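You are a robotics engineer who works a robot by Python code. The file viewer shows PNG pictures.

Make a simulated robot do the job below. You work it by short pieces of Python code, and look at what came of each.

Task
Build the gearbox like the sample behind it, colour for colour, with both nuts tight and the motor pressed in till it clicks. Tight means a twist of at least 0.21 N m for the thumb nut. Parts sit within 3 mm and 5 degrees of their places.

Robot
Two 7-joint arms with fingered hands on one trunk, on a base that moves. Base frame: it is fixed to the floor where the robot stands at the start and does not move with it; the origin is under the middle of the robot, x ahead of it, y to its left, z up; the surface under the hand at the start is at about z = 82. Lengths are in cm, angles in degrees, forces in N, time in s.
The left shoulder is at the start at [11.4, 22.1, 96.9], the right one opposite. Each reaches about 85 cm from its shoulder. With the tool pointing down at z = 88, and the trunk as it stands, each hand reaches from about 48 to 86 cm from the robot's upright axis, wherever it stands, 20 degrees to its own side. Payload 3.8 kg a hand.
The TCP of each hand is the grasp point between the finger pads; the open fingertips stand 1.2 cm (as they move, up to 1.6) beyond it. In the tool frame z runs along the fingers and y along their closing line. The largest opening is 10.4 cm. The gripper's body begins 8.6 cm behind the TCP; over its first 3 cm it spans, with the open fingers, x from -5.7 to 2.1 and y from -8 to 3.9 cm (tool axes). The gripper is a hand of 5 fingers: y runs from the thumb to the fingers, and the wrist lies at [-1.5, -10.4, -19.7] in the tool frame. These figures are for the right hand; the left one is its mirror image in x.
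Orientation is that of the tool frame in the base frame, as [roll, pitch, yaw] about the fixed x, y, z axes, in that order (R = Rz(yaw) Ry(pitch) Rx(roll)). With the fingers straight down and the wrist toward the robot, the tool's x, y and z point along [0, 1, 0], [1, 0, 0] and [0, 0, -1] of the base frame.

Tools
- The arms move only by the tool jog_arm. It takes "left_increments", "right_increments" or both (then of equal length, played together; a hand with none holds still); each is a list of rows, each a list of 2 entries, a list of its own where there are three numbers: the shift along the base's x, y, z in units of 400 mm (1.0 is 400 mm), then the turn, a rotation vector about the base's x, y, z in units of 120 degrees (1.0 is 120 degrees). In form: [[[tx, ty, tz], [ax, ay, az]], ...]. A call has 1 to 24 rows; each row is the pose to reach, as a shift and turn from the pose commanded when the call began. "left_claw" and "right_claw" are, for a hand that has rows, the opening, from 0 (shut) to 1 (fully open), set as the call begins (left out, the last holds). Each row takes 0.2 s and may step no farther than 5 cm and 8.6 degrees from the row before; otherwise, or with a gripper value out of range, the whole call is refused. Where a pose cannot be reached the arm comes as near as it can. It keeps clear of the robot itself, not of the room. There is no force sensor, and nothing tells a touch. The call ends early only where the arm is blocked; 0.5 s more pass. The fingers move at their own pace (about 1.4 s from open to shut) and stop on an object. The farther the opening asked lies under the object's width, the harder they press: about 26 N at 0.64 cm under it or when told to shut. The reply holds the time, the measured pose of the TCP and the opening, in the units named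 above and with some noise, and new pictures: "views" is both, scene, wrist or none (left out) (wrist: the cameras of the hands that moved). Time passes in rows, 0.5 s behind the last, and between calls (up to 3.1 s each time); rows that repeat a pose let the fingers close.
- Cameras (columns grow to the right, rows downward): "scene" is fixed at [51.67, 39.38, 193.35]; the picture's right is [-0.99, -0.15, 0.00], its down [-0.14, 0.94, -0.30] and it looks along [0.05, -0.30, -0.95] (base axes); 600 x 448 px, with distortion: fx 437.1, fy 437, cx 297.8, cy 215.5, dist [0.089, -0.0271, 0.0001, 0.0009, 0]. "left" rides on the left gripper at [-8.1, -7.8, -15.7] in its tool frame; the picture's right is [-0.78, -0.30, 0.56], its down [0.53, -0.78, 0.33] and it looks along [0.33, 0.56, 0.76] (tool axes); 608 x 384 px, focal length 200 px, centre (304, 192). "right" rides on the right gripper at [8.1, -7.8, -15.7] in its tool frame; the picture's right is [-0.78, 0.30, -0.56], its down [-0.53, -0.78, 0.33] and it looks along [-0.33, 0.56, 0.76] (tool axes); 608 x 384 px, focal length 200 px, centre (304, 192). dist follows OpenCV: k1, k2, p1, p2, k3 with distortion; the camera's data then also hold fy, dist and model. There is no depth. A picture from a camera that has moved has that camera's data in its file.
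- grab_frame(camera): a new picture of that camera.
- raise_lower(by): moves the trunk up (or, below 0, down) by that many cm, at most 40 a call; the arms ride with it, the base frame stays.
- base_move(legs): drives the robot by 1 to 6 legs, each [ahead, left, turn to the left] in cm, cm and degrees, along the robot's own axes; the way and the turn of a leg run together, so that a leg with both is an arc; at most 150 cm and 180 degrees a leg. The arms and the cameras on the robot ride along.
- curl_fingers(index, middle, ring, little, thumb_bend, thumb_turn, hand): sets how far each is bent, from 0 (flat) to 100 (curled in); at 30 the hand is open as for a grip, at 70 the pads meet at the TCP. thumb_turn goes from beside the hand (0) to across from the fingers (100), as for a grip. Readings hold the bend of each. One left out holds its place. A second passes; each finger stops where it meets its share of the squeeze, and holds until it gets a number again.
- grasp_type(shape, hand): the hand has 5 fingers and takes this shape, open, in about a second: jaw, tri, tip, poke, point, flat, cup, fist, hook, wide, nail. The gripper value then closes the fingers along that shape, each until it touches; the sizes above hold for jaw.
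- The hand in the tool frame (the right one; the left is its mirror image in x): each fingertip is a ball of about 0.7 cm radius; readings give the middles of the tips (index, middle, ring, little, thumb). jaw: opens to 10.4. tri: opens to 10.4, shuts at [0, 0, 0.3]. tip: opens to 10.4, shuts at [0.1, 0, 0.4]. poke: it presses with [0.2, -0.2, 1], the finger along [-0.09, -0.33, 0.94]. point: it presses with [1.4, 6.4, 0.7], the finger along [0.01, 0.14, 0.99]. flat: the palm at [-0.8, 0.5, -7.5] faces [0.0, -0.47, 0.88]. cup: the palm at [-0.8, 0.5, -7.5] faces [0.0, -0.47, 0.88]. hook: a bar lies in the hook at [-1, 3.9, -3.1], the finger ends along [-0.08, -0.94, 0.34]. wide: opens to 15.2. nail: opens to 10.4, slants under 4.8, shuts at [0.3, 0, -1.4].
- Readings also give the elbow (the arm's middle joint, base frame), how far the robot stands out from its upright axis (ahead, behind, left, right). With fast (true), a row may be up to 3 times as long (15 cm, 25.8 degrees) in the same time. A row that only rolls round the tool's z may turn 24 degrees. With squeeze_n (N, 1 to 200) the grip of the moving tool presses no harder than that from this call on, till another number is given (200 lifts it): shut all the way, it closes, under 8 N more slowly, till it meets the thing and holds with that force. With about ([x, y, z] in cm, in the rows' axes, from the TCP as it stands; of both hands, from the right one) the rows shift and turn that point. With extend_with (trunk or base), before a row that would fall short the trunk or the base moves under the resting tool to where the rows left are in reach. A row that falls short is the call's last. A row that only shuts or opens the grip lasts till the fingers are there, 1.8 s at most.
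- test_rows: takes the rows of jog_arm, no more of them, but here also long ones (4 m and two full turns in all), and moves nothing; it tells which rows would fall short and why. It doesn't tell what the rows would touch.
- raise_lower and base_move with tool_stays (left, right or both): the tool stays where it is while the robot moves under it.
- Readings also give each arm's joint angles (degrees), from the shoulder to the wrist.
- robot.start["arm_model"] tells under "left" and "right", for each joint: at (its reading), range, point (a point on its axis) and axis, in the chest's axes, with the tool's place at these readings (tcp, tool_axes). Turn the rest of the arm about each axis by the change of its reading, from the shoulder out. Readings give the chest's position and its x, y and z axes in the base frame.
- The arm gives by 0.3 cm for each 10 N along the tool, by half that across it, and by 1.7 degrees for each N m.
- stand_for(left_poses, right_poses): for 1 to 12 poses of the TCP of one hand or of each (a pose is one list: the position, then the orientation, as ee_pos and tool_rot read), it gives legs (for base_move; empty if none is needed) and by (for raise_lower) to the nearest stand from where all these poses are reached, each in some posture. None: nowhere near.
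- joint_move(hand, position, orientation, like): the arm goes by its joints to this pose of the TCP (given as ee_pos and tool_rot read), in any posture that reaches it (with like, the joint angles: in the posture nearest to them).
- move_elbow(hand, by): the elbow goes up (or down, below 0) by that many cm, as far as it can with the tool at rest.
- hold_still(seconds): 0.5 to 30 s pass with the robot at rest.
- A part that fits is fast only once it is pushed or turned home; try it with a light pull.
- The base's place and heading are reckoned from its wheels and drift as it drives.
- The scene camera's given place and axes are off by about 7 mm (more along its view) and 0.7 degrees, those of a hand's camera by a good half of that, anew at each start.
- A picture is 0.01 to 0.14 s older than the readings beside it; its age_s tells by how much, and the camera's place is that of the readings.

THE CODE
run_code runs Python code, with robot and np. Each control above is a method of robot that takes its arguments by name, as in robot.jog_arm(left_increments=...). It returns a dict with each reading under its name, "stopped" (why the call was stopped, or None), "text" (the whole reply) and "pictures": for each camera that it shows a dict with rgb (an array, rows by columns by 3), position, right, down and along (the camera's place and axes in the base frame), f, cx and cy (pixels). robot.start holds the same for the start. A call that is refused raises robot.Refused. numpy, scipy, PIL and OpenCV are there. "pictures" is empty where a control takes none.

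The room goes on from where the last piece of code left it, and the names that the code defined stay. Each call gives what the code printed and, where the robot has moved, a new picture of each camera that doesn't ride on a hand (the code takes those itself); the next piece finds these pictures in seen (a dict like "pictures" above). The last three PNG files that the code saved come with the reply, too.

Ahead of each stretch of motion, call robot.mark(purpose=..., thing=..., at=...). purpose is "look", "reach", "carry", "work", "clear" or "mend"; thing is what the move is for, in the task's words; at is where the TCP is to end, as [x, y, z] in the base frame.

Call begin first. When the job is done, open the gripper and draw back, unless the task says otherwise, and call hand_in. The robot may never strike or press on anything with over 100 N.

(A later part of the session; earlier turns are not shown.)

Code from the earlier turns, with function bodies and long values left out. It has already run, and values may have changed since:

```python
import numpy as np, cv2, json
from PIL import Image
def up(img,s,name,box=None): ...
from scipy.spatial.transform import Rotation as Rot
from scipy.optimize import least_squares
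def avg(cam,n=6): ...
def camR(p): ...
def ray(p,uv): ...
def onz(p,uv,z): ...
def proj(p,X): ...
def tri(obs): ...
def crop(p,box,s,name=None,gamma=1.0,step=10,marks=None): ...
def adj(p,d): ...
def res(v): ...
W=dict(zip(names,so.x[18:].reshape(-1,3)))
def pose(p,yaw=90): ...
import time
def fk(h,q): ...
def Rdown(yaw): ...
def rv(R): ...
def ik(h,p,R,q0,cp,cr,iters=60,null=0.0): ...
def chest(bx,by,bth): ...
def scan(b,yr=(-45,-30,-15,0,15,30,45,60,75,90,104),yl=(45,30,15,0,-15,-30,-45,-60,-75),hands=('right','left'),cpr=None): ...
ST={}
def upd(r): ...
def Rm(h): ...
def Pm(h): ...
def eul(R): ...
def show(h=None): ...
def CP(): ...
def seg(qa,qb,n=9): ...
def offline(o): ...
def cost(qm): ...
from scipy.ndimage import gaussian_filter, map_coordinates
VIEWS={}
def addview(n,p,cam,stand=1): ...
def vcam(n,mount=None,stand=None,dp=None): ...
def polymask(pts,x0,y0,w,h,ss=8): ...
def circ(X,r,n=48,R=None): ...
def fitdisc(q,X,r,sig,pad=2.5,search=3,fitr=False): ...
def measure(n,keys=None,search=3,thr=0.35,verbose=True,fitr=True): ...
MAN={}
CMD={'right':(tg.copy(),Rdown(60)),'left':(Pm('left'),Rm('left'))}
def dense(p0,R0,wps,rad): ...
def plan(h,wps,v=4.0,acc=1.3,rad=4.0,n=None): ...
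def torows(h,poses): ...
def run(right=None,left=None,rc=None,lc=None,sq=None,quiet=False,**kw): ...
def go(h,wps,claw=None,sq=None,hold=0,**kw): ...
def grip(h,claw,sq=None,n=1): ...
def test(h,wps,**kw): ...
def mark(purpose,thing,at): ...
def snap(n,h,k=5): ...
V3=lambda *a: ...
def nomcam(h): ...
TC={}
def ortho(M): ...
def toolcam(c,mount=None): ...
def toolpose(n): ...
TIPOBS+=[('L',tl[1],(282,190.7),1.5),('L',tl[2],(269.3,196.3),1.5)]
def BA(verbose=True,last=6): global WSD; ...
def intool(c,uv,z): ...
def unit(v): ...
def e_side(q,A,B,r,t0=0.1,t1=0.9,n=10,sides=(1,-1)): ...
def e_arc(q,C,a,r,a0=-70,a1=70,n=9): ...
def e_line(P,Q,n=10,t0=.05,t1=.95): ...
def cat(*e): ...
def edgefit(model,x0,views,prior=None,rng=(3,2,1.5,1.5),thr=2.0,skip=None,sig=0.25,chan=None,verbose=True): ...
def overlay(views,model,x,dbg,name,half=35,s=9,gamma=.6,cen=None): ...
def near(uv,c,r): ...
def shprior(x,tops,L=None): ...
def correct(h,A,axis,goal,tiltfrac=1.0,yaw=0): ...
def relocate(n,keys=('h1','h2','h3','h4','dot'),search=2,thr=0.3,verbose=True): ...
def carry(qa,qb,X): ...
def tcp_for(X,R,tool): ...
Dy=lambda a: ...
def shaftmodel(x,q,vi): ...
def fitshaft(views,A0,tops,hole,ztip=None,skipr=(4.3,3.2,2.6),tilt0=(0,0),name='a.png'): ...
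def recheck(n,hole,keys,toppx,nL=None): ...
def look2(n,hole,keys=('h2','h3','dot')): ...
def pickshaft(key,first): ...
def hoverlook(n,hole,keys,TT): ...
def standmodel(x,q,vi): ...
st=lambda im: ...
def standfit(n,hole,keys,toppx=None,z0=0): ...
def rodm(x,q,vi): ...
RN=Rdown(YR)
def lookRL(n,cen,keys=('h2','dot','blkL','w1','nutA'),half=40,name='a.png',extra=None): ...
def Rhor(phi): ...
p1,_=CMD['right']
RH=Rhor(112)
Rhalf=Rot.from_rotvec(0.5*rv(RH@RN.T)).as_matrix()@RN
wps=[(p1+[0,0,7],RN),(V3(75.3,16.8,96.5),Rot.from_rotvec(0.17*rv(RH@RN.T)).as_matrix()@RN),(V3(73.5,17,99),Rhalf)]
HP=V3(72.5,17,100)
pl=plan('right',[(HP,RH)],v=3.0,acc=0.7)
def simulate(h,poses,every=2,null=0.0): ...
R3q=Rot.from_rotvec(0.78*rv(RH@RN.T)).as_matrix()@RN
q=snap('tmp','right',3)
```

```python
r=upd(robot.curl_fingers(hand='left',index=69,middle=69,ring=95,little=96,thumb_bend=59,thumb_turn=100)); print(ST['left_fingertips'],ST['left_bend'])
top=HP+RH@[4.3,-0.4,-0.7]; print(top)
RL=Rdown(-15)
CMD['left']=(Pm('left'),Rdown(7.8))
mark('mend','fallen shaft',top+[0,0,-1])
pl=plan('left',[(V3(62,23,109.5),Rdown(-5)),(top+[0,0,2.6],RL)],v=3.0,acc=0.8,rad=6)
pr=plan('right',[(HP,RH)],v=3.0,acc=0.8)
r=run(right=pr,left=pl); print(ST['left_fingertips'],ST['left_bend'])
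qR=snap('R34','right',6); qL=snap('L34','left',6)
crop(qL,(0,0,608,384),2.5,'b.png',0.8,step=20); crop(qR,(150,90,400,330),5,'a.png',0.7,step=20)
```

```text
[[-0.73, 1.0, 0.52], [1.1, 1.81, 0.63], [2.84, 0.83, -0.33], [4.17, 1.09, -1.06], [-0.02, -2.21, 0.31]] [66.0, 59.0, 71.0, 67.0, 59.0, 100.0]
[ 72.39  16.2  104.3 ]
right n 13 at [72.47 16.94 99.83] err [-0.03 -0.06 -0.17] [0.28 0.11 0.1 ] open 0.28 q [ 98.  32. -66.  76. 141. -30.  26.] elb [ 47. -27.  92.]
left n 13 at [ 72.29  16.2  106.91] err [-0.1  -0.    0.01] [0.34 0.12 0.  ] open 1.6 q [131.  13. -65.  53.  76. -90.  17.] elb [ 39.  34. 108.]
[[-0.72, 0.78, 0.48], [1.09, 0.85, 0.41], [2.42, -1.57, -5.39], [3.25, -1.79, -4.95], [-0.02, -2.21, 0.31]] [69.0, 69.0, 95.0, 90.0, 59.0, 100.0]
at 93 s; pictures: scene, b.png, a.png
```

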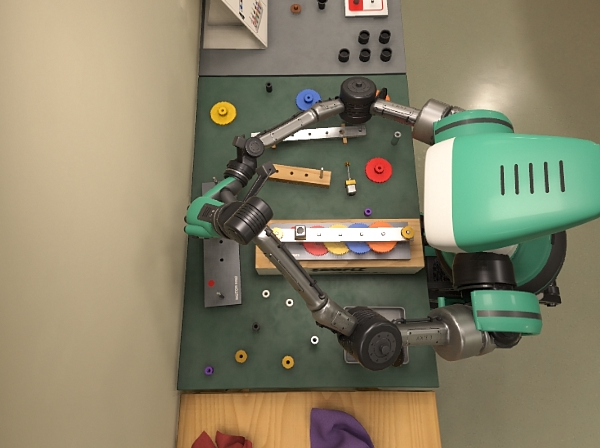

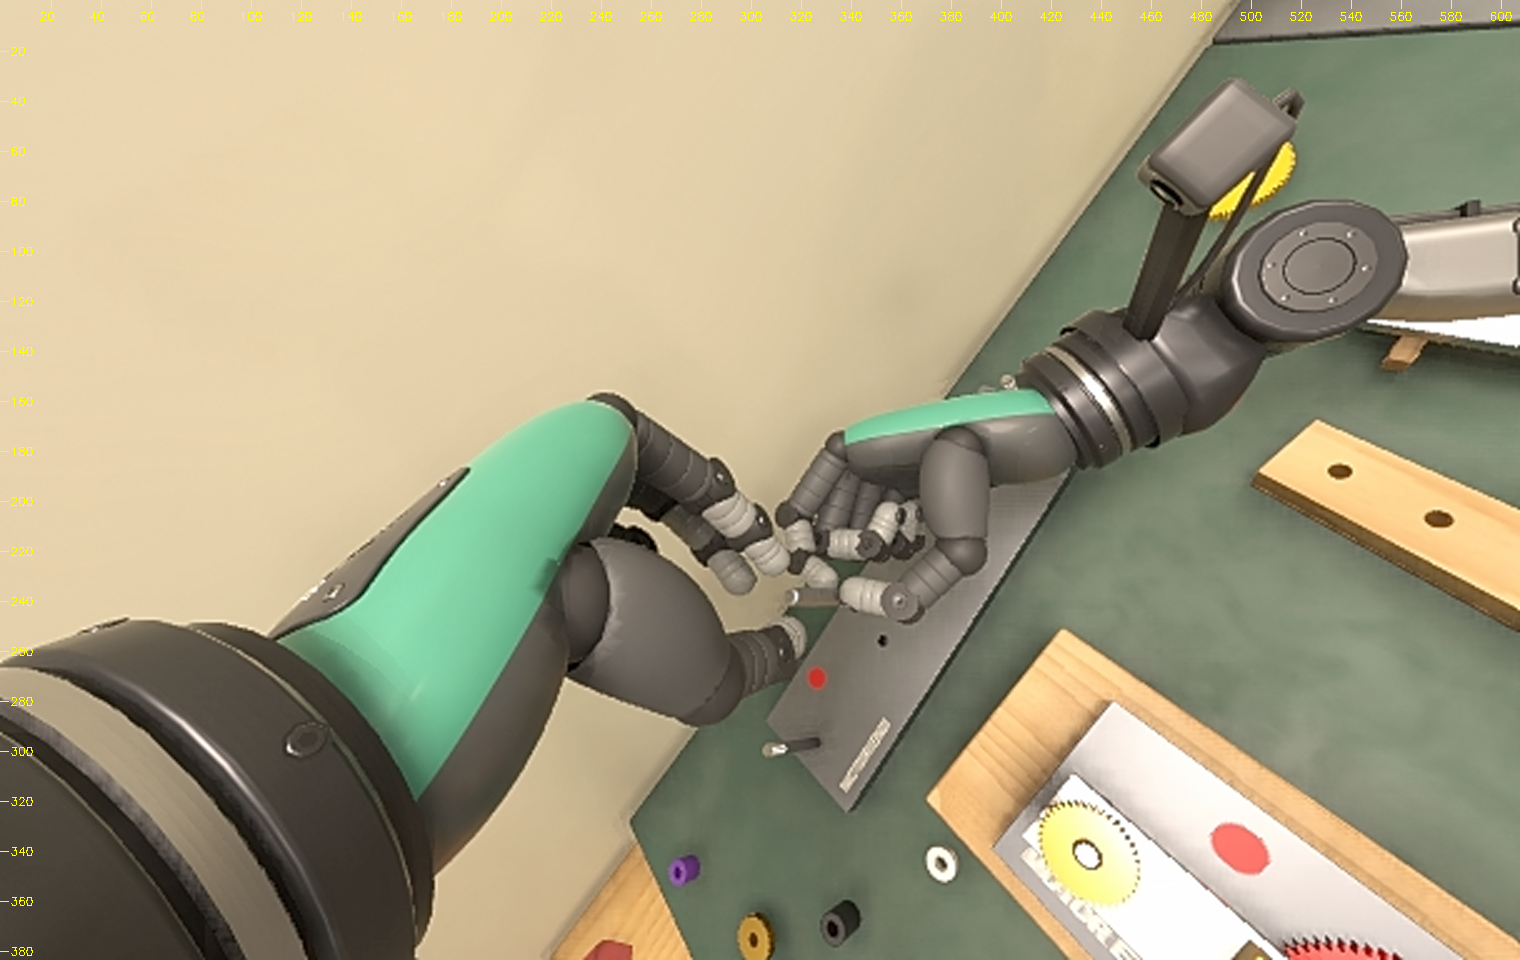

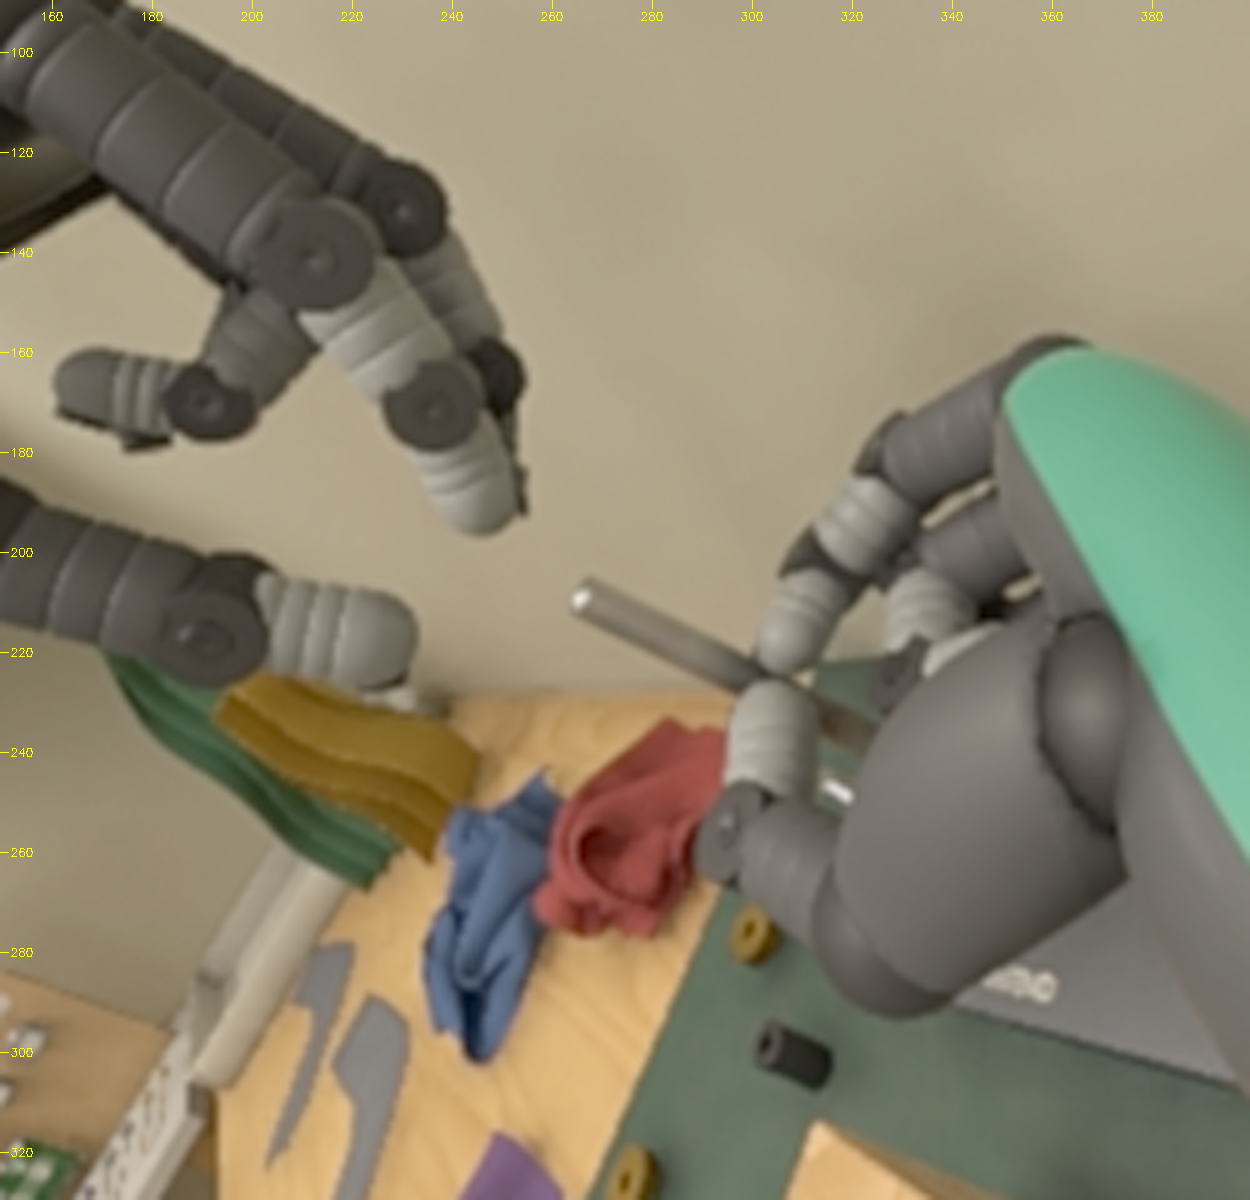

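```python
def fitcircle(q,c,r,a0,a1,fixr=None):
    img=q['flt']; c=np.array(c,float)
    for it in range(4):
        an=np.radians(np.linspace(a0,a1,15)); d=np.stack([np.cos(an),np.sin(an)],1); s=np.arange(r-2.5,r+2.51,.25)
        xy=c+s[None,:,None]*d[:,None]; pr=np.stack([map_coordinates(img[...,k],[xy[...,1],xy[...,0]],order=3,prefilter=False) for k in range(3)],-1)
        g=np.linalg.norm(pr[:,4:]-pr[:,:-4],axis=2)*np.exp(-((s[2:-2]-r)/2.5)**2); pts=c+s[2:-2][g.argmax(1)][:,None]*d
        so=least_squares(lambda v:np.r_[np.linalg.norm(pts-v[:2],axis=1)-v[2],0 if fixr is None else (v[2]-fixr)*3],np.r_[c,r],loss='soft_l1',f_scale=.3); c,r=so.x[:2],so.x[2]
    return c,r
tl=np.array(ST['left_fingertips']); pm=proj(toolcam('L'),tl[[0,1,4]]); print(pm)
ci=fitcircle(qL,(308.5,223.5),6.5,-30,150); cm=fitcircle(qL,(295.3,230.5),6.5,-30,160); ct=fitcircle(qL,(314,254),8,-120,10)
cri=fitcircle(qR,(245.8,189.5),7,50,200); crt=fitcircle(qR,(224.5,216.3),8.3,-100,50)
print(ci,cm,ct,cri,crt)
crop(qL,(280,205,370,275),14,'a.png',0.7,marks=np.vstack([pm,ci[0],cm[0],ct[0]]))
measure('L34',['h1','dot','Sdot','w1','blkL','nutA','purL'],search=3); measure('R34',['nutA','blkL'],search=3)
```

```text
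[[309.37 221.45]
 [294.3  229.54]
 [312.7  254.02]]
(array([307.21, 222.9 ]), np.float64(7.820226066113616)) (array([294.98, 230.98]), np.float64(6.986641330155914)) (array([314.81, 253.27]), np.float64(6.865395294046281)) (array([245.2 , 192.37]), np.float64(4.827756984365703)) (array([222.63, 217.87]), np.float64(10.859581085800956))
L34 h1[-0.9 -1.3] e0.11 r0.38; dot[-0.6 -1.4] e0.06 r0.77; Sdot[-2.1 -1.8] e0.05 r0.80; w1[-0.9 -1.9] e0.06 r0.37; blkL[-0.8 -2.3] e0.06 r0.41; nutA[-0.5 -2.3] e0.07 r0.39; purL[-0.3 -2.1] e0.21 r0.35
R34 nutA[-1.1 -0.8] e0.23 r0.32; XblkL[-1.2 -1.1] e0.56 r0.25
at 93 s; pictures: a.png
```

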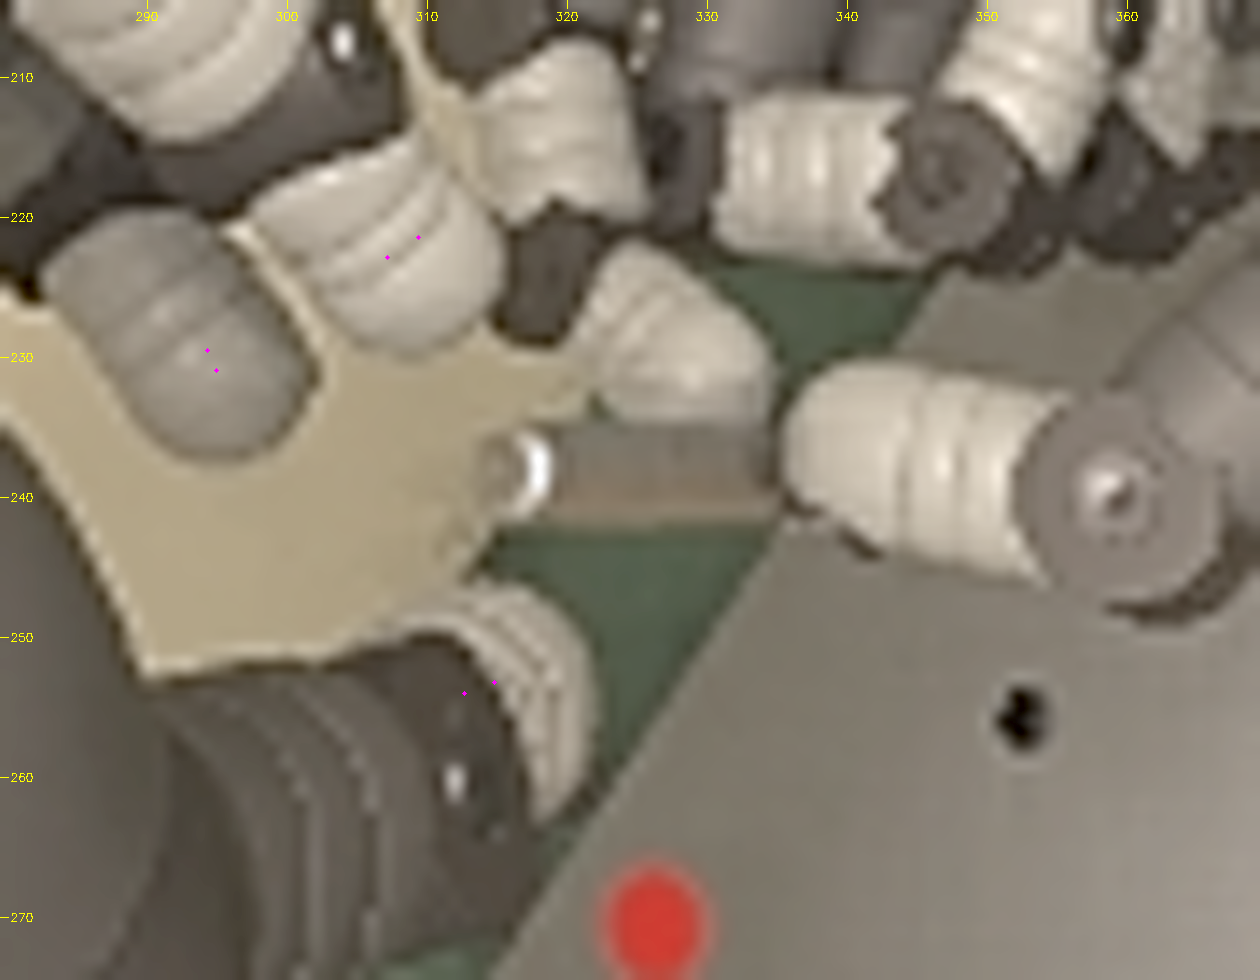

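```python
for k,uv in dict(rod=(316.3,238),Li=(308.8,223.3),Lt=(314,254.3),blockTop=(424,251),blockTop2=(370.7,319),Splate=(444.5,280.5),Splate2=(397,338),Snut=(434.5,341),stLt=(308,299)).items(): MAN[('L34',k)]=np.array(uv,float)
for k,uv in dict(rod=(266.3,208.7),Li=(245.8,189.5),Lt=(224.7,216.2),blkL=(303.5,299.3),blockTop2=(313.7,314)).items(): MAN[('R34',k)]=np.array(uv,float)
for k in ('rod','Li','Lt'): W[k],e=tri([(vcam('L34'),MAN[('L34',k)]),(vcam('R34'),MAN[('R34',k)])]); print(k,W[k],e)
TIPOBS[:]=TIPOBS[:3]+[('L',tl[0],(308.8,223.3),1.),('L',tl[1],(295.3,230.9),1.),('L',tl[4],(314,254.3),1.)]
# keep only informative views in the adjustment
KEEP={'S','S0','L0','R0','L1','R1','R2','R3','R8','L2','R11','R16','R29','R30','L34','R34','R21'}
ALLV=dict(VIEWS)
for n in list(VIEWS):
    if n not in KEEP: VIEWS[n]['obs']={}
for n,k in (('R16','h4'),('R21','h3'),('R11','h2'),('R8','h1')): VIEWS[n]['obs'].pop(k,None)
t=time.time(); BA(last=5); print(time.time()-t)
for k in ('h1','h2','h3','h4','dot','stLt','stRt','rod','Li','Lt','sh4','w1','purR','nutA','nutB','blkL','purL','tubeL'): print(k,W[k],WSD[k])
for n,h in (('L34','left'),('R34','right')): print(toolpose(n)[0]-CMD[h][0],np.degrees(rv(toolpose(n)[1]@CMD[h][1].T)))
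tp,tR=toolpose('L34'); print([tR.T@(W[k]-tp) for k in ('Li','Lt','rod')],tl[[0,4]])
```

```text
rod [ 72.33  16.46 104.11] [array([-0., -0.]), array([-0.,  0.])]
Li [ 72.71  15.39 106.56] [array([0., 0.]), array([ 0., -0.])]
Lt [ 70.09  16.62 106.68] [array([-0.2, -0.2]), array([-0. ,  0.3])]
cost 69.1 n 415
S [ 0.19  0.35 -0.03  0.29 -0.12 -0.19] +- [0.26 0.28 0.16 0.14 0.13 0.07]
L [-0.03 -0.28  0.22 -0.08  0.56 -0.2 ] +- [0.07 0.06 0.1  0.1  0.11 0.09]
R [ 0.    0.   -0.41  0.06  0.38  0.13] +- [0.06 0.05 0.09 0.08 0.09 0.08]
R21 dp [ 0.04 -0.05 -0.    0.06  0.04  0.02] rms 0.05 []
R29 dp [-0.02 -0.01 -0.05 -0.01 -0.05  0.02] rms 0.03 []
R30 dp [ 0.01  0.02  0.   -0.01  0.01 -0.  ] rms 0.03 []
R34 dp [ 0.02  0.02 -0.   -0.01  0.04 -0.02] rms 0.31 []
L34 dp [ 0.02  0.01 -0.02 -0.19  0.03 -0.05] rms 0.35 []
7.414954900741577
h1 [74.42 19.42 83.95] [0.08 0.06 0.09]
h2 [75.57 14.77 83.95] [0.07 0.06 0.09]
h3 [76.72 10.13 83.94] [0.08 0.06 0.09]
h4 [77.87  5.49 83.94] [0.08 0.06 0.09]
dot [75.74 25.64 83.98] [0.08 0.06 0.1 ]
stLt [72.17 28.62 90.91] [0.1  0.11 0.14]
stRt [79.1   0.44 91.04] [0.13 0.08 0.14]
rod [ 72.4   16.54 103.95] [0.08 0.09 0.09]
Li [ 72.79  15.45 106.44] [0.08 0.09 0.08]
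Lt [ 70.13  16.7  106.55] [0.08 0.09 0.08]
sh4 [52.62 -6.86 89.85] [0.07 0.06 0.11]
w1 [61.89 25.9  82.81] [0.07 0.06 0.1 ]
purR [39.    0.64 83.7 ] [0.07 0.07 0.12]
nutA [65.04 41.33 83.43] [0.08 0.08 0.1 ]
nutB [53.81 40.93 83.36] [0.08 0.09 0.12]
blkL [62.71 34.13 84.68] [0.07 0.08 0.1 ]
purL [71.8  45.48 83.88] [0.09 0.14 0.15]
tubeL [48.38 35.14 86.61] [0.08 0.08 0.18]
[-0.14 -0.    0.  ] [0.34 0.15 0.2 ]
[ 0.04 -0.09 -0.1 ] [0.09 0.02 0.21]
[array([-0.59,  0.72,  0.46]), array([-0.06, -2.17,  0.36]), array([0.35, 0.07, 2.96])] [[-0.72  0.78  0.48]
 [-0.02 -2.21  0.31]]
at 93 s; pictures: none, as the robot has not moved
```

```python
qL=vcam('L34');qR=vcam('R34')
def upm(x,q,vi):
    B=x[:3]; a=unit([x[3],x[4],1]); return e_side(q,B-a*7.4,B,0.39,0.64,0.96,12)
x,sd,dbg=edgefit(upm,np.r_[W['rod'],0,0],[qR,qL],prior=lambda x:(x[:3]-W['rod'])/[.1,.1,.02],rng=(2,1.5,1.2),thr=1)
overlay([qR,qL],upm,x,dbg,'b.png',half=25,s=10); print(np.degrees(x[3:5]))
top=x[:3].copy(); ax=unit([x[3],x[4],1])
RLg=Rot.from_rotvec(np.cross([0,0,1],ax)).as_matrix()@RL
offL=toolpose('L34')[0]-CMD['left'][0]
g=tcp_for(top,RLg,[0.24,0.36,-1.0])-offL; b=g+RLg@[0,0.6,0]; print(g)
r=go('left',[(b+RLg@[0,0,-2.2],RLg),(b,RLg)],sq=12,rad=1,v=1.5,acc=.6)
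r=go('left',[(g,RLg)],n=1)
def both(name='a.png',cen=None,half=36):
    qR=snap('tR','right',4); qL=snap('tL','left',4); ims=[]
    for q in (qR,qL):
        c=np.clip(proj(q,cen).astype(int),half,[608-half,384-half]); ims.append(crop(q,(c[0]-half,c[1]-half,c[0]+half,c[1]+half),360//half,None,0.65))
    im=np.hstack(ims); Image.fromarray(im).save(name); return qR,qL
qR,qL=both(cen=top-[0,0,1.5])
```

```text
fit [72.381, 16.542, 103.945, -0.069, 0.139] sd [0.012, 0.029, 0.02, 0.007, 0.017] n [24, 24] med 0.12 px
[-3.95  7.94]
[ 72.18  16.27 102.95]
left n 8 at [ 72.66  16.15 103.24] err [-0.1   0.03  0.23] [0.18 0.08 0.22] open 1.6 q [122.  22. -62.  68.  75. -82.  25.] elb [ 39.  38. 104.]
left n 1 at [ 72.2   16.36 103.03] err [0.02 0.09 0.08] [0.18 0.08 0.32] open 1.61 q [122.  23. -62.  70.  75. -82.  26.] elb [ 39.  39. 104.]
at 96 s; pictures: scene, b.png, a.png
```

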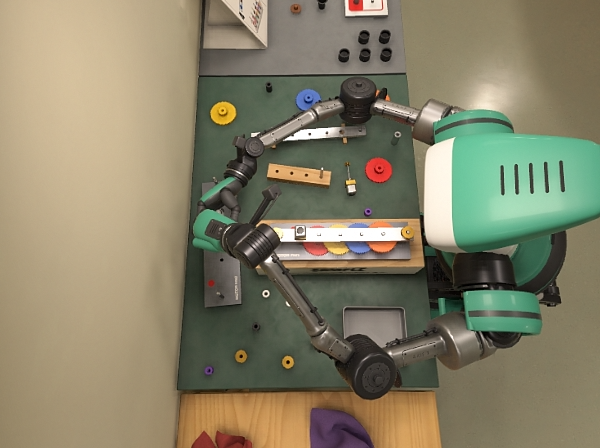

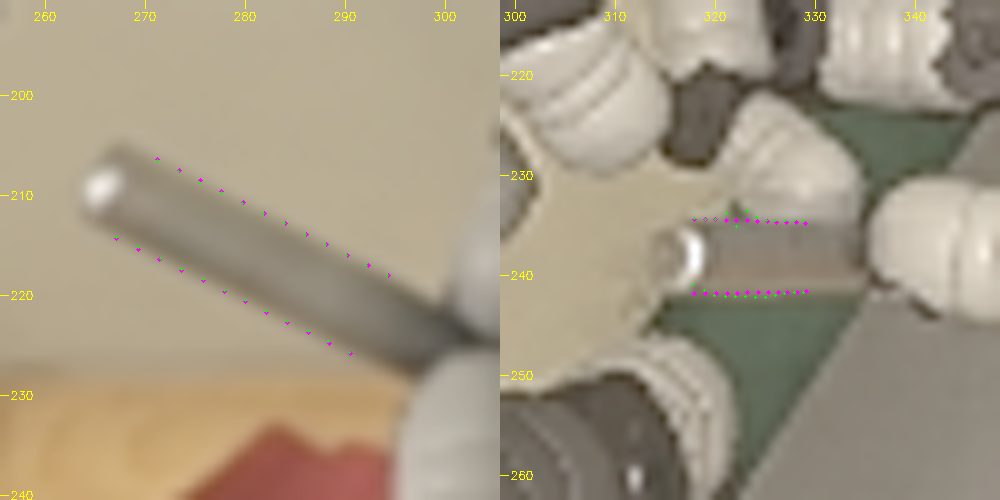

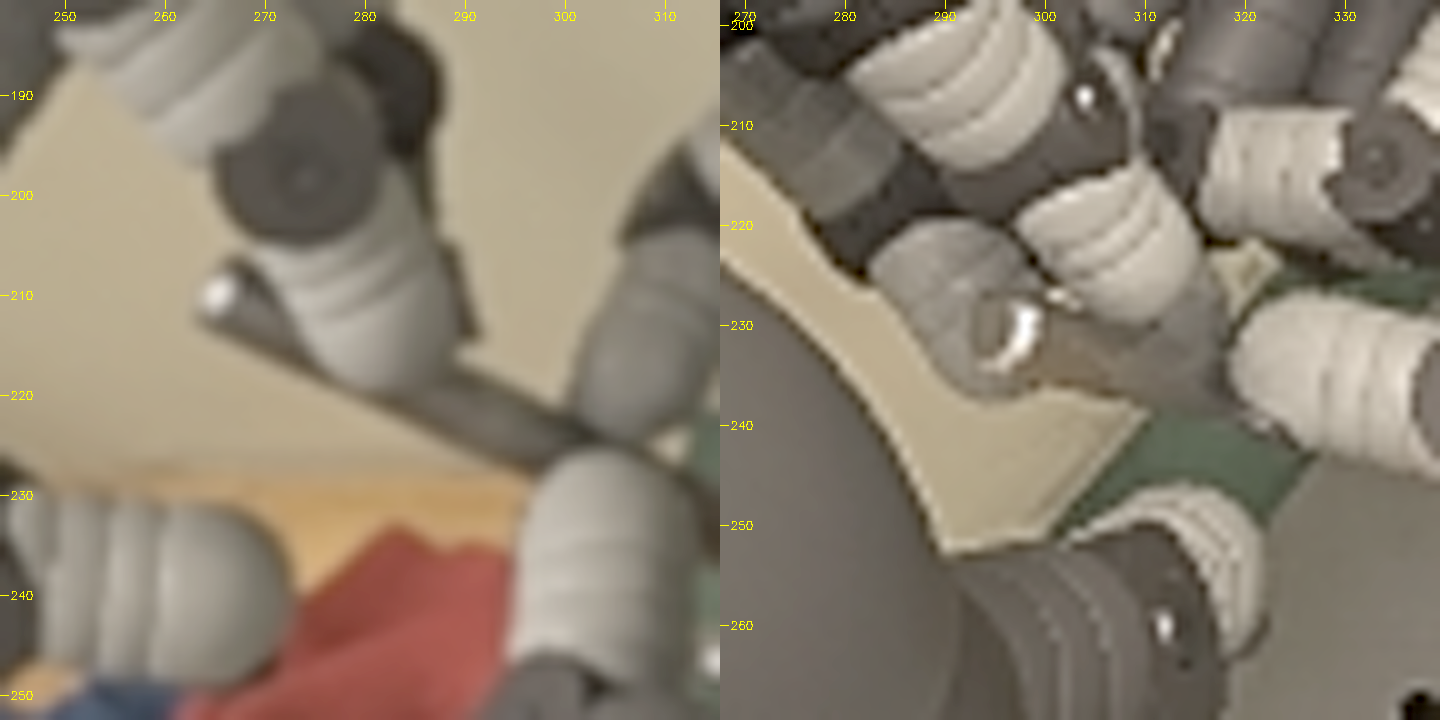

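```python
print(intool('L',(296,230.3),-1.0))
r=upd(robot.curl_fingers(hand='left',thumb_bend=71)); print(ST['left_fingertips'],ST['left_bend'],ST['right_fingertips'])
qR,qL=both(cen=top-[0,0,1.5])
```

```text
[ 0.17  0.06 -1.  ]
[[-0.66, 0.84, 0.33], [1.07, 0.96, 0.31], [2.42, -1.57, -5.39], [3.52, -1.31, -6.06], [-0.08, -0.54, 0.24]] [68.0, 68.0, 95.0, 96.0, 72.0, 100.0] [[0.4, 0.68, -1.37], [-0.92, -0.34, -5.75], [-2.48, -0.56, -6.43], [-3.57, -0.66, -6.85], [0.26, -1.0, -1.43]]
at 97 s; pictures: scene, a.png
```

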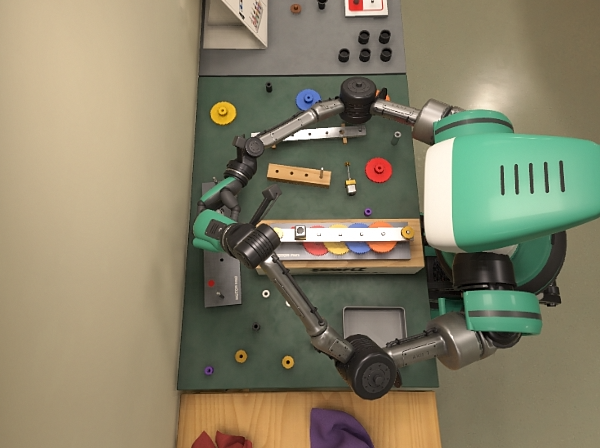

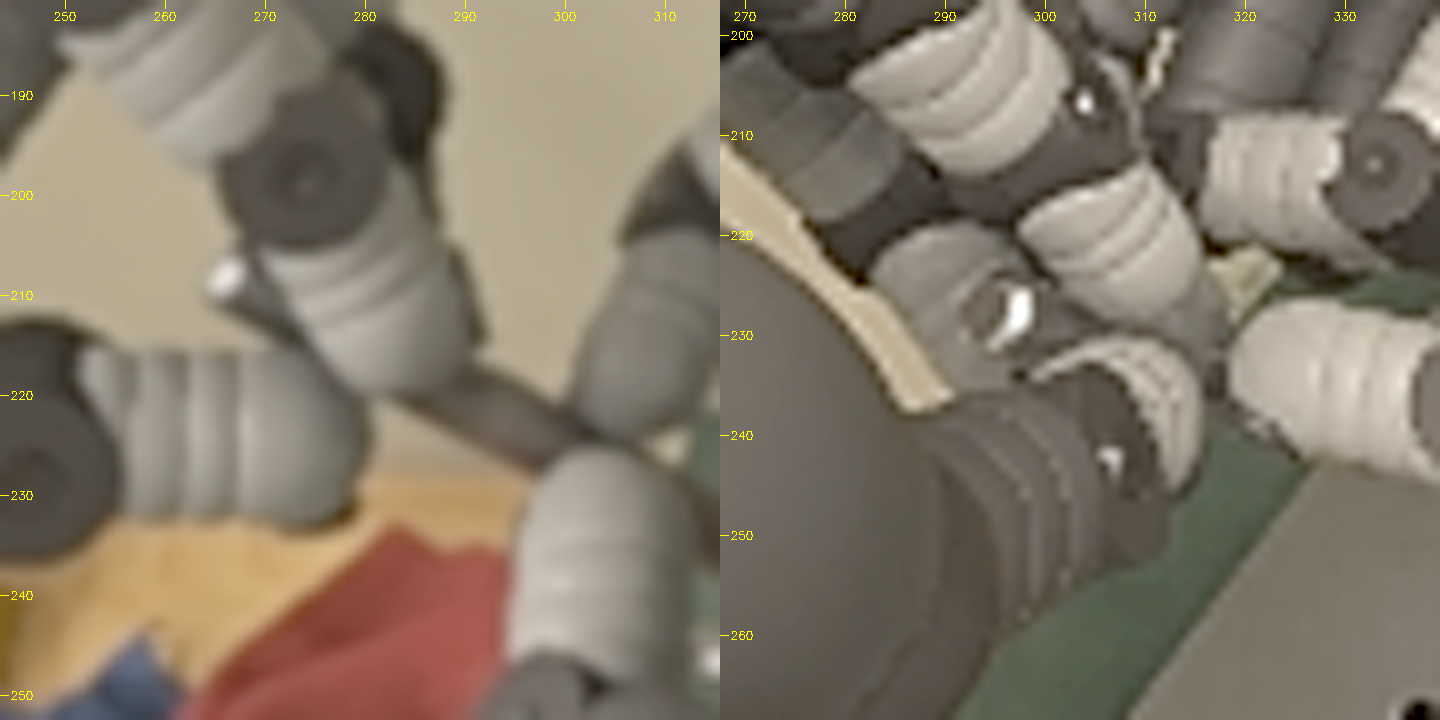

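```python
mark('clear','fallen shaft',HP-RH@[0,0,6])
r=grip('right',0.4,sq=30,n=1)
r=go('right',[(HP-RH@[0,0,6]+[0,0,0.5],RH)],v=2.5,acc=0.8)
print(ST['left_fingertips'])
qR=snap('R35','right',6); qL=snap('L35','left',6)
a=crop(qR,(230,190,330,280),8,None,0.65); b=crop(qL,(275,200,375,290),8,None,0.65); Image.fromarray(np.hstack([a,b])).save('a.png')
```

```text
right n 1 at [72.48 16.96 99.82] err [-0.02 -0.04 -0.18] [0.28 0.11 0.1 ] open 4.14 q [ 98.  32. -66.  76. 141. -30.  26.] elb [ 47. -27.  92.]
tips [[0.08, 2.81, -1.36], [-0.98, -0.42, -4.77], [-2.47, -0.67, -5.57], [-3.71, -0.65, -6.33], [0.12, -2.74, -1.45]] [63.0, 93.0, 95.0, 97.0, 42.0, 100.0]
right n 6 at [ 74.8   11.5  100.42] err [ 0.05  0.06 -0.08] [0.22 0.2  0.1 ] open 4.14 q [ 95.  34. -59.  71. 141. -39.  24.] elb [ 46. -28.  92.]
[[-0.58, 0.79, 0.39], [1.1, 0.87, 0.25], [2.42, -1.57, -5.39], [3.52, -1.31, -6.06], [-0.07, -0.53, 0.18]]
at 101 s; pictures: scene, a.png
```

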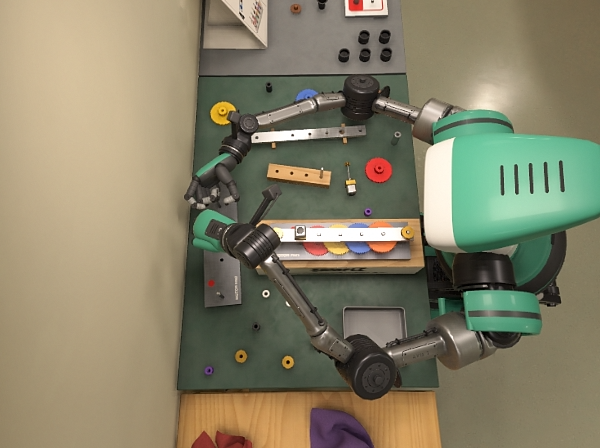

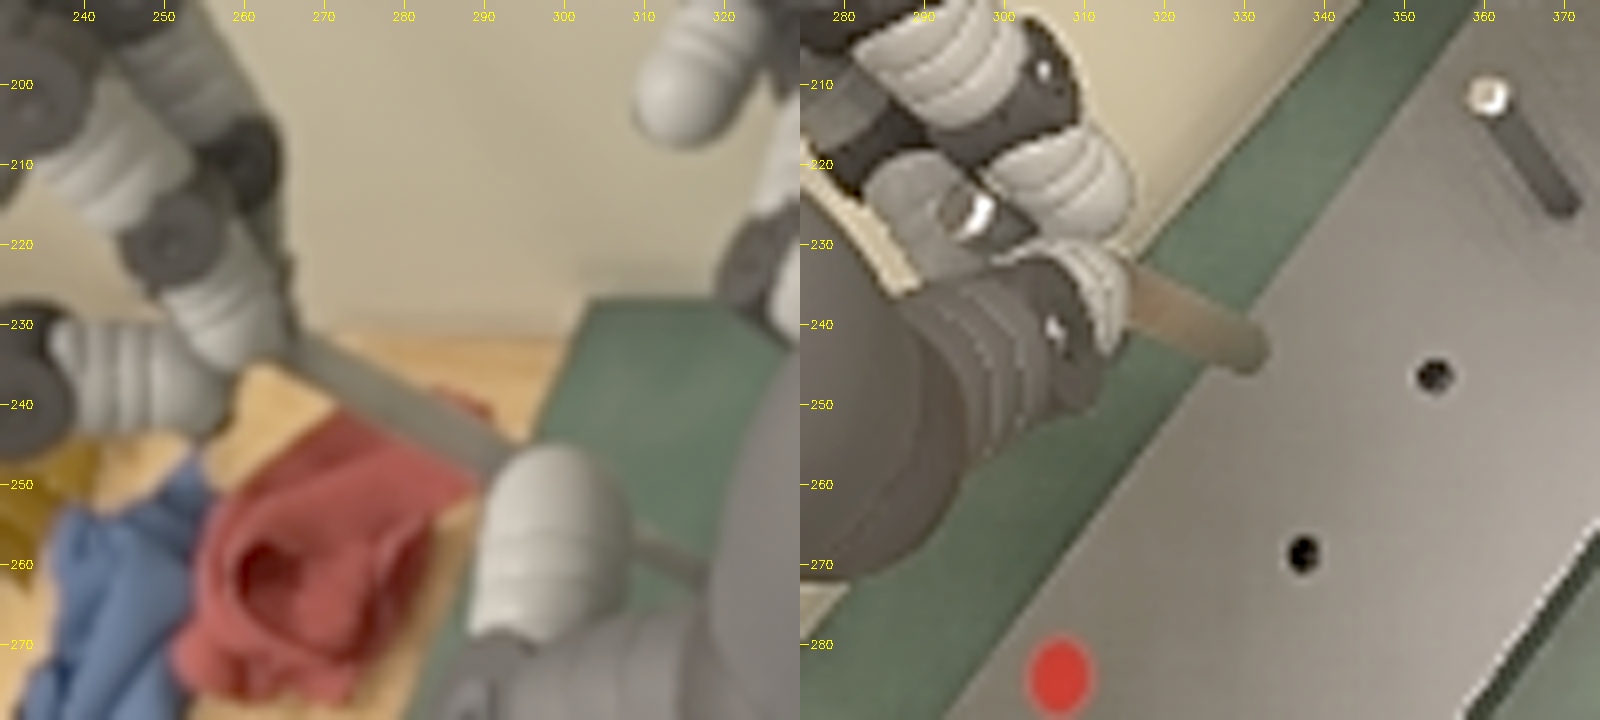

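```python
qL=relocate('L35',['h1','h2','dot','Sdot','w1','blkL','nutA'])
qR=relocate('R35',['nutA','nutB','blkL','purL'])
def rodm2(x,q,vi):
    A=x[:3]; a=unit([x[3],x[4],1]); B=A+a*7.4
    return e_side(q,A,B,.39,0.15,0.62,12) if vi==0 else cat(e_side(q,A,B,.39,0.03,0.45,12),e_arc(q,A,a,.39,-75,75,9))
tp,tR=toolpose('L35'); A=tp+tR@intool('L',(330.2,243.2),6.4); B=tp+tR@intool('L',(295.3,226),-1); print(A,B)
x,sd,dbg=edgefit(rodm2,np.r_[A,(B-A)[:2]/7.4],[qR,qL],prior=lambda x:np.r_[(proj(qL,x[:3]+unit([x[3],x[4],1])*7.4)-(295.3,226))/.4,(x[2]-A[2])/.15],rng=(2.5,1.5,1.2),thr=1)
overlay([qR,qL],rodm2,x,dbg,'b.png',half=30,s=10)
At=tR.T@(x[:3]-tp); axt=tR.T@unit([x[3],x[4],1]); print('tip in tool',At,'top',At+7.4*axt)
```

```text
L35 h1[-0.7 -0.2] e0.06 r0.37; h2[-0.7 -0.3] e0.07 r0.37; dot[-0.6 -0.3] e0.07 r0.80; XSdot[-0.9  0.3] e9.00 r0.80; w1[-0.9 -0.1] e0.10 r0.42
   dp [ 0.08  0.04  0.04 -0.02  0.06 -0.04] res [[0.0, -0.0], [0.1, 0.1], [-0.1, 0.1], [0.0, -0.1]]
R35 XnutA[-0.2 -0.1] e0.34 r0.40; XnutB[-1.   0.8] e0.48 r0.40; XblkL[ 0.5 -0. ] e0.77 r0.42; XpurL[-3.3 -0.6] e0.76 r0.42
[72.68 15.88 96.67] [ 72.54  16.44 104.07]
fit [72.61, 15.856, 96.821, -0.022, 0.077] sd [0.016, 0.011, 0.035, 0.005, 0.005] n [22, 33] med 0.12 px
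tip in tool [ 0.39 -0.02  6.25] top [ 0.05  0.4  -1.13]
at 101 s; pictures: b.png
```

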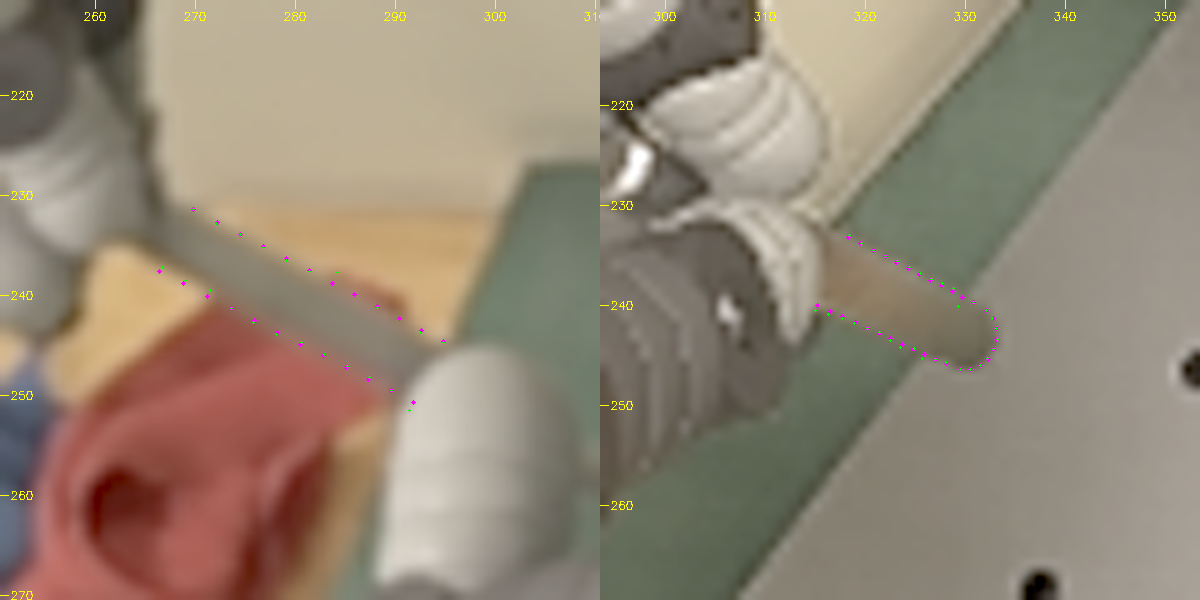

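```python
pL=correct('left',CMD['left'][0]+CMD['left'][1]@At,CMD['left'][1]@axt,W['h1']+[0,0,1.4]-offL)
pl=plan('left',[(pL[0]+[0,0,5],pL[1]),pL],v=2.5,acc=0.5)
pr=plan('right',[(V3(73,5,100),Rot.from_rotvec(0.45*rv(Rdown(78)@RH.T)).as_matrix()@RH),(V3(69.5,-0.5,95),Rdown(78))],v=4,acc=0.9)
simulate('right',pr,every=4,null=0.05)
mark('mend','fallen shaft',W['h1']+[0,0,4.7])
r=run(right=pr,left=pl); print(ST['left_fingertips'])
snap('L36','left',6); qL=relocate('L36',['h1','h2','dot','w1'])
snap('R36','right',6); qR=relocate('R36',['h1','h2','dot','Sdot','blkL','nutA'])
tp,tR=toolpose('L36'); A=tp+tR@At; print(A-W['h1'],np.degrees((tR@axt)[:2]))
def rodm3(x,q,vi):
    A=x[:3]; a=unit([x[3],x[4],1]); B=A+a*7.4
    return cat(e_side(q,A,B,.385,0.03,0.45 if vi==0 else 0.62,12),e_arc(q,A,a,.385,-75,75,9))
x,sd,dbg=edgefit(rodm3,np.r_[A,(tR@axt)[:2]],[qL,qR],prior=lambda x:np.r_[(proj(qL,x[:3]+unit([x[3],x[4],1])*7.4)-(295.3,226))/.4,(x[2]-A[2])/.12],rng=(2,1.5,1.2),thr=.7,skip=lambda v,vi,uv,P:near(uv,proj(v,W['h1']),[4,2.6][vi]))
overlay([qL,qR],rodm3,x,dbg,'a.png',half=28,s=12,gamma=.5,cen=x[:3]+[0,0,3]); print('tip-hole',x[:3]-W['h1'],np.degrees(x[3:5]))
```

```text
0 [ 74.72  11.33 100.49] q [ 95.  34. -59.  71. 139. -40.  25.] err 0.0 m 25 elb [ 46. -28.  91.] wr [ 73. -11.  99.] cam [ 73.  -6. 109.]
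4 [ 74.01   8.71 100.29] q [100.  32. -56.  62. 133. -58.  14.] err 0.0 m 31 elb [ 47. -27.  93.] wr [ 75. -13. 103.] cam [ 73.  -7. 111.]
8 [72.87  4.89 99.77] q [109.  29. -57.  52. 124. -77.  -4.] err 0.0 m 38 elb [ 47. -26.  97.] wr [ 76. -15. 109.] cam [ 70.  -7. 114.]
12 [71.15  2.1  97.36] q [114.  31. -60.  58. 114. -84. -19.] err 0.0 m 31 elb [ 47. -27.  99.] wr [ 74. -14. 113.] cam [ 65.  -7. 114.]
16 [69.7  -0.19 95.28] q [115.  36. -64.  71. 106. -86. -29.] err 0.0 m 29 elb [ 46. -29. 100.] wr [ 70. -11. 115.] cam [ 61.  -6. 111.]
18 [69.5 -0.5 95. ] q [116.  37. -65.  73. 105. -86. -30.] err 0.0 m 29 elb [ 46. -29. 100.] wr [ 69. -11. 115.] cam [ 60.  -6. 111.]
right n 19 at [69.45 -0.47 95.02] err [-0.05  0.03  0.02] [ 0.31  0.03 -0.2 ] open 4.14 q [119.  38. -69.  74. 108. -84. -30.] elb [ 46. -30. 101.]
left n 19 at [74.12 19.51 91.77] err [-0.09  0.1   0.17] [-0.04  0.16  0.12] open 0.0 q [112.  29. -66.  76.  71. -75.  24.] elb [38. 41. 98.]
[[-0.58, 0.79, 0.39], [1.1, 0.87, 0.25], [2.42, -1.57, -5.39], [3.52, -1.31, -6.06], [-0.07, -0.53, 0.18]]
L36 h1[-0.4 -0.1] e0.22 r0.37; h2[-0.4 -0.4] e0.12 r0.37; dot[-0.5 -0.4] e0.24 r0.80
   dp [ 0.04  0.02  0.01 -0.04  0.03 -0.03] res [[0.0, -0.2], [-0.0, 0.1], [0.0, 0.1]]
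R36 h1[-0.2  0.4] e0.29 r0.37; h2[0.  0.3] e0.08 r0.37; dot[-0.   0.1] e0.06 r0.80; Sdot[-0.3  0.5] e0.05 r0.80; XblkL[-0.7  1.2] e0.91 r0.42; nutA[-0.2 -0.1] e0.23 r0.40
   dp [-0.01 -0.09  0.04 -0.05  0.03  0.04] res [[0.1, -0.2], [-0.1, -0.1], [-0.1, 0.1], [-0.0, -0.0], [0.1, 0.1]]
[0.01 0.06 1.62] [0.09 0.03]
fit [74.562, 19.534, 85.265, 0.016, 0.004] sd [0.021, 0.015, 0.041, 0.007, 0.005] n [30, 29] med 0.11 px
tip-hole [0.14 0.12 1.32] [0.89 0.21]
at 105 s; pictures: scene, a.png
```

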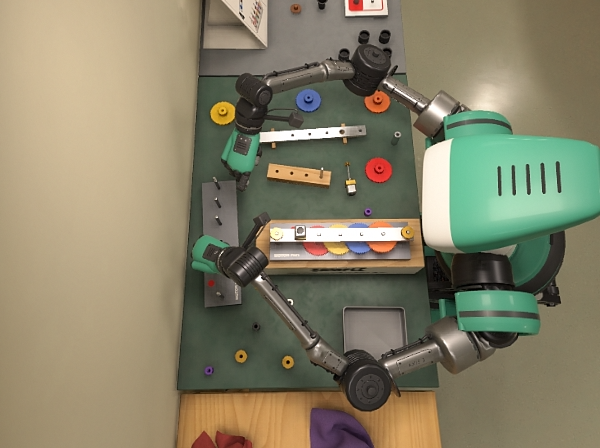

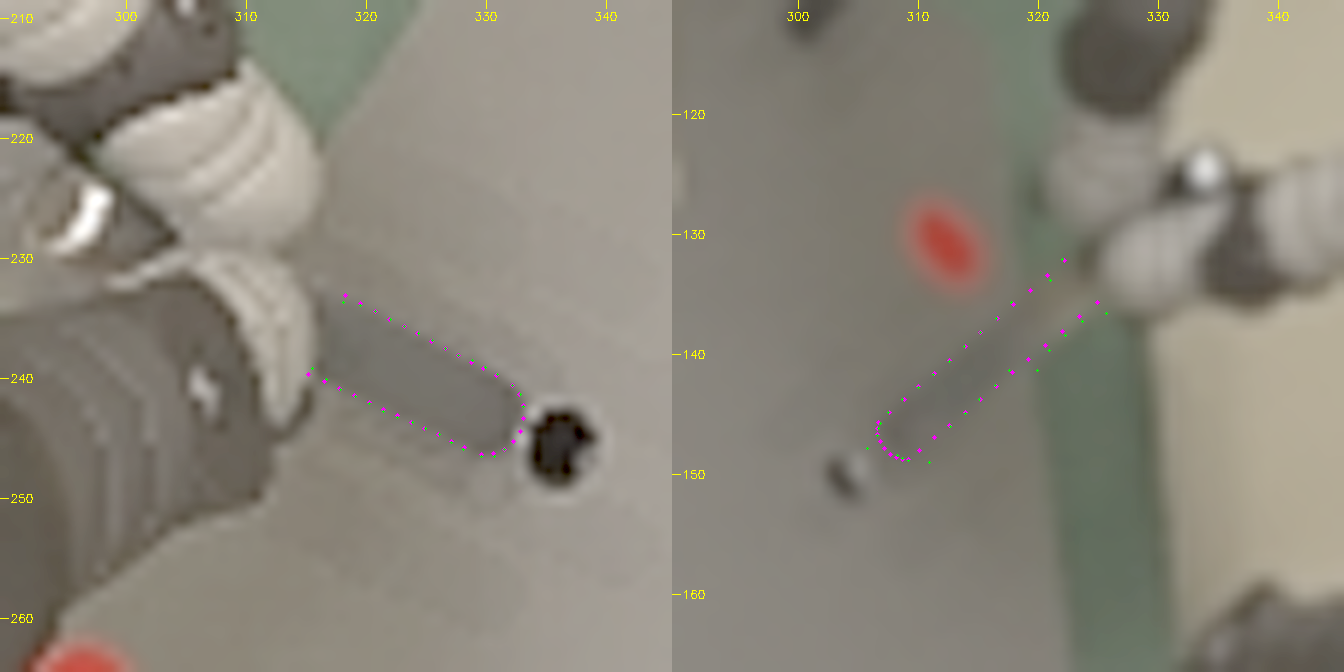

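```python
At=intool('L',proj(qL,x[:3]),6.44); A=tp+tR@At; print(A-W['h1'])
r=go('left',[correct('left',A,[0.008,0.002,1],W['h1']+[0,0,0.55])],n=3); print(ST['left_fingertips'])
def Lcheck(n):
    snap('L'+n,'left',6); qL=relocate('L'+n,['h2','dot','h3x'][:2],verbose=False)
    snap('R'+n,'right',8); qR=relocate('R'+n,['h2','dot','Sdot','nutA'],verbose=False)
    tp,tR=toolpose('L'+n); A=tp+tR@At; print('carried',A-W['h1'],'tool-cmd',tp-CMD['left'][0])
    x,sd,dbg=edgefit(rodm3,np.r_[A,0,0],[qL,qR],prior=lambda x:np.r_[(proj(qL,x[:3]+unit([x[3],x[4],1])*7.4)-(295.3,226))/.4,(x[2]-A[2])/.1,(proj(qL,x[:3])-proj(qL,A))/.2],rng=(1.5,1.2,1.2),thr=.7,skip=lambda v,vi,uv,P:near(uv,proj(v,W['h1']),[4.2,2.8][vi]))
    overlay([qL,qR],rodm3,x,dbg,'a.png',half=28,s=12,gamma=.5,cen=x[:3]+[0,0,3]); print('tip-hole',x[:3]-W['h1'],np.degrees(x[3:5])); return x,A,qL,qR
x,A,qL,qR=Lcheck('37')
```

```text
[0.09 0.09 1.43]
left n 3 at [73.89 19.39 90.94] err [-0.18  0.09  0.22] [-0.12 -0.01  0.05] open 0.0 q [111.  30. -67.  78.  70. -74.  25.] elb [38. 42. 98.]
[[-0.58, 0.79, 0.39], [1.1, 0.87, 0.25], [2.42, -1.57, -5.39], [3.52, -1.31, -6.06], [-0.07, -0.53, 0.18]]
carried [-0.03  0.    0.5 ] tool-cmd [-0.17  0.06  0.17]
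fit [74.426, 19.433, 84.384, 0.001, 0.001] sd [0.024, 0.016, 0.053, 0.007, 0.005] n [24, 24] med 0.12 px
tip-hole [0.01 0.02 0.44] [0.04 0.08]
at 106 s; pictures: scene, a.png
```

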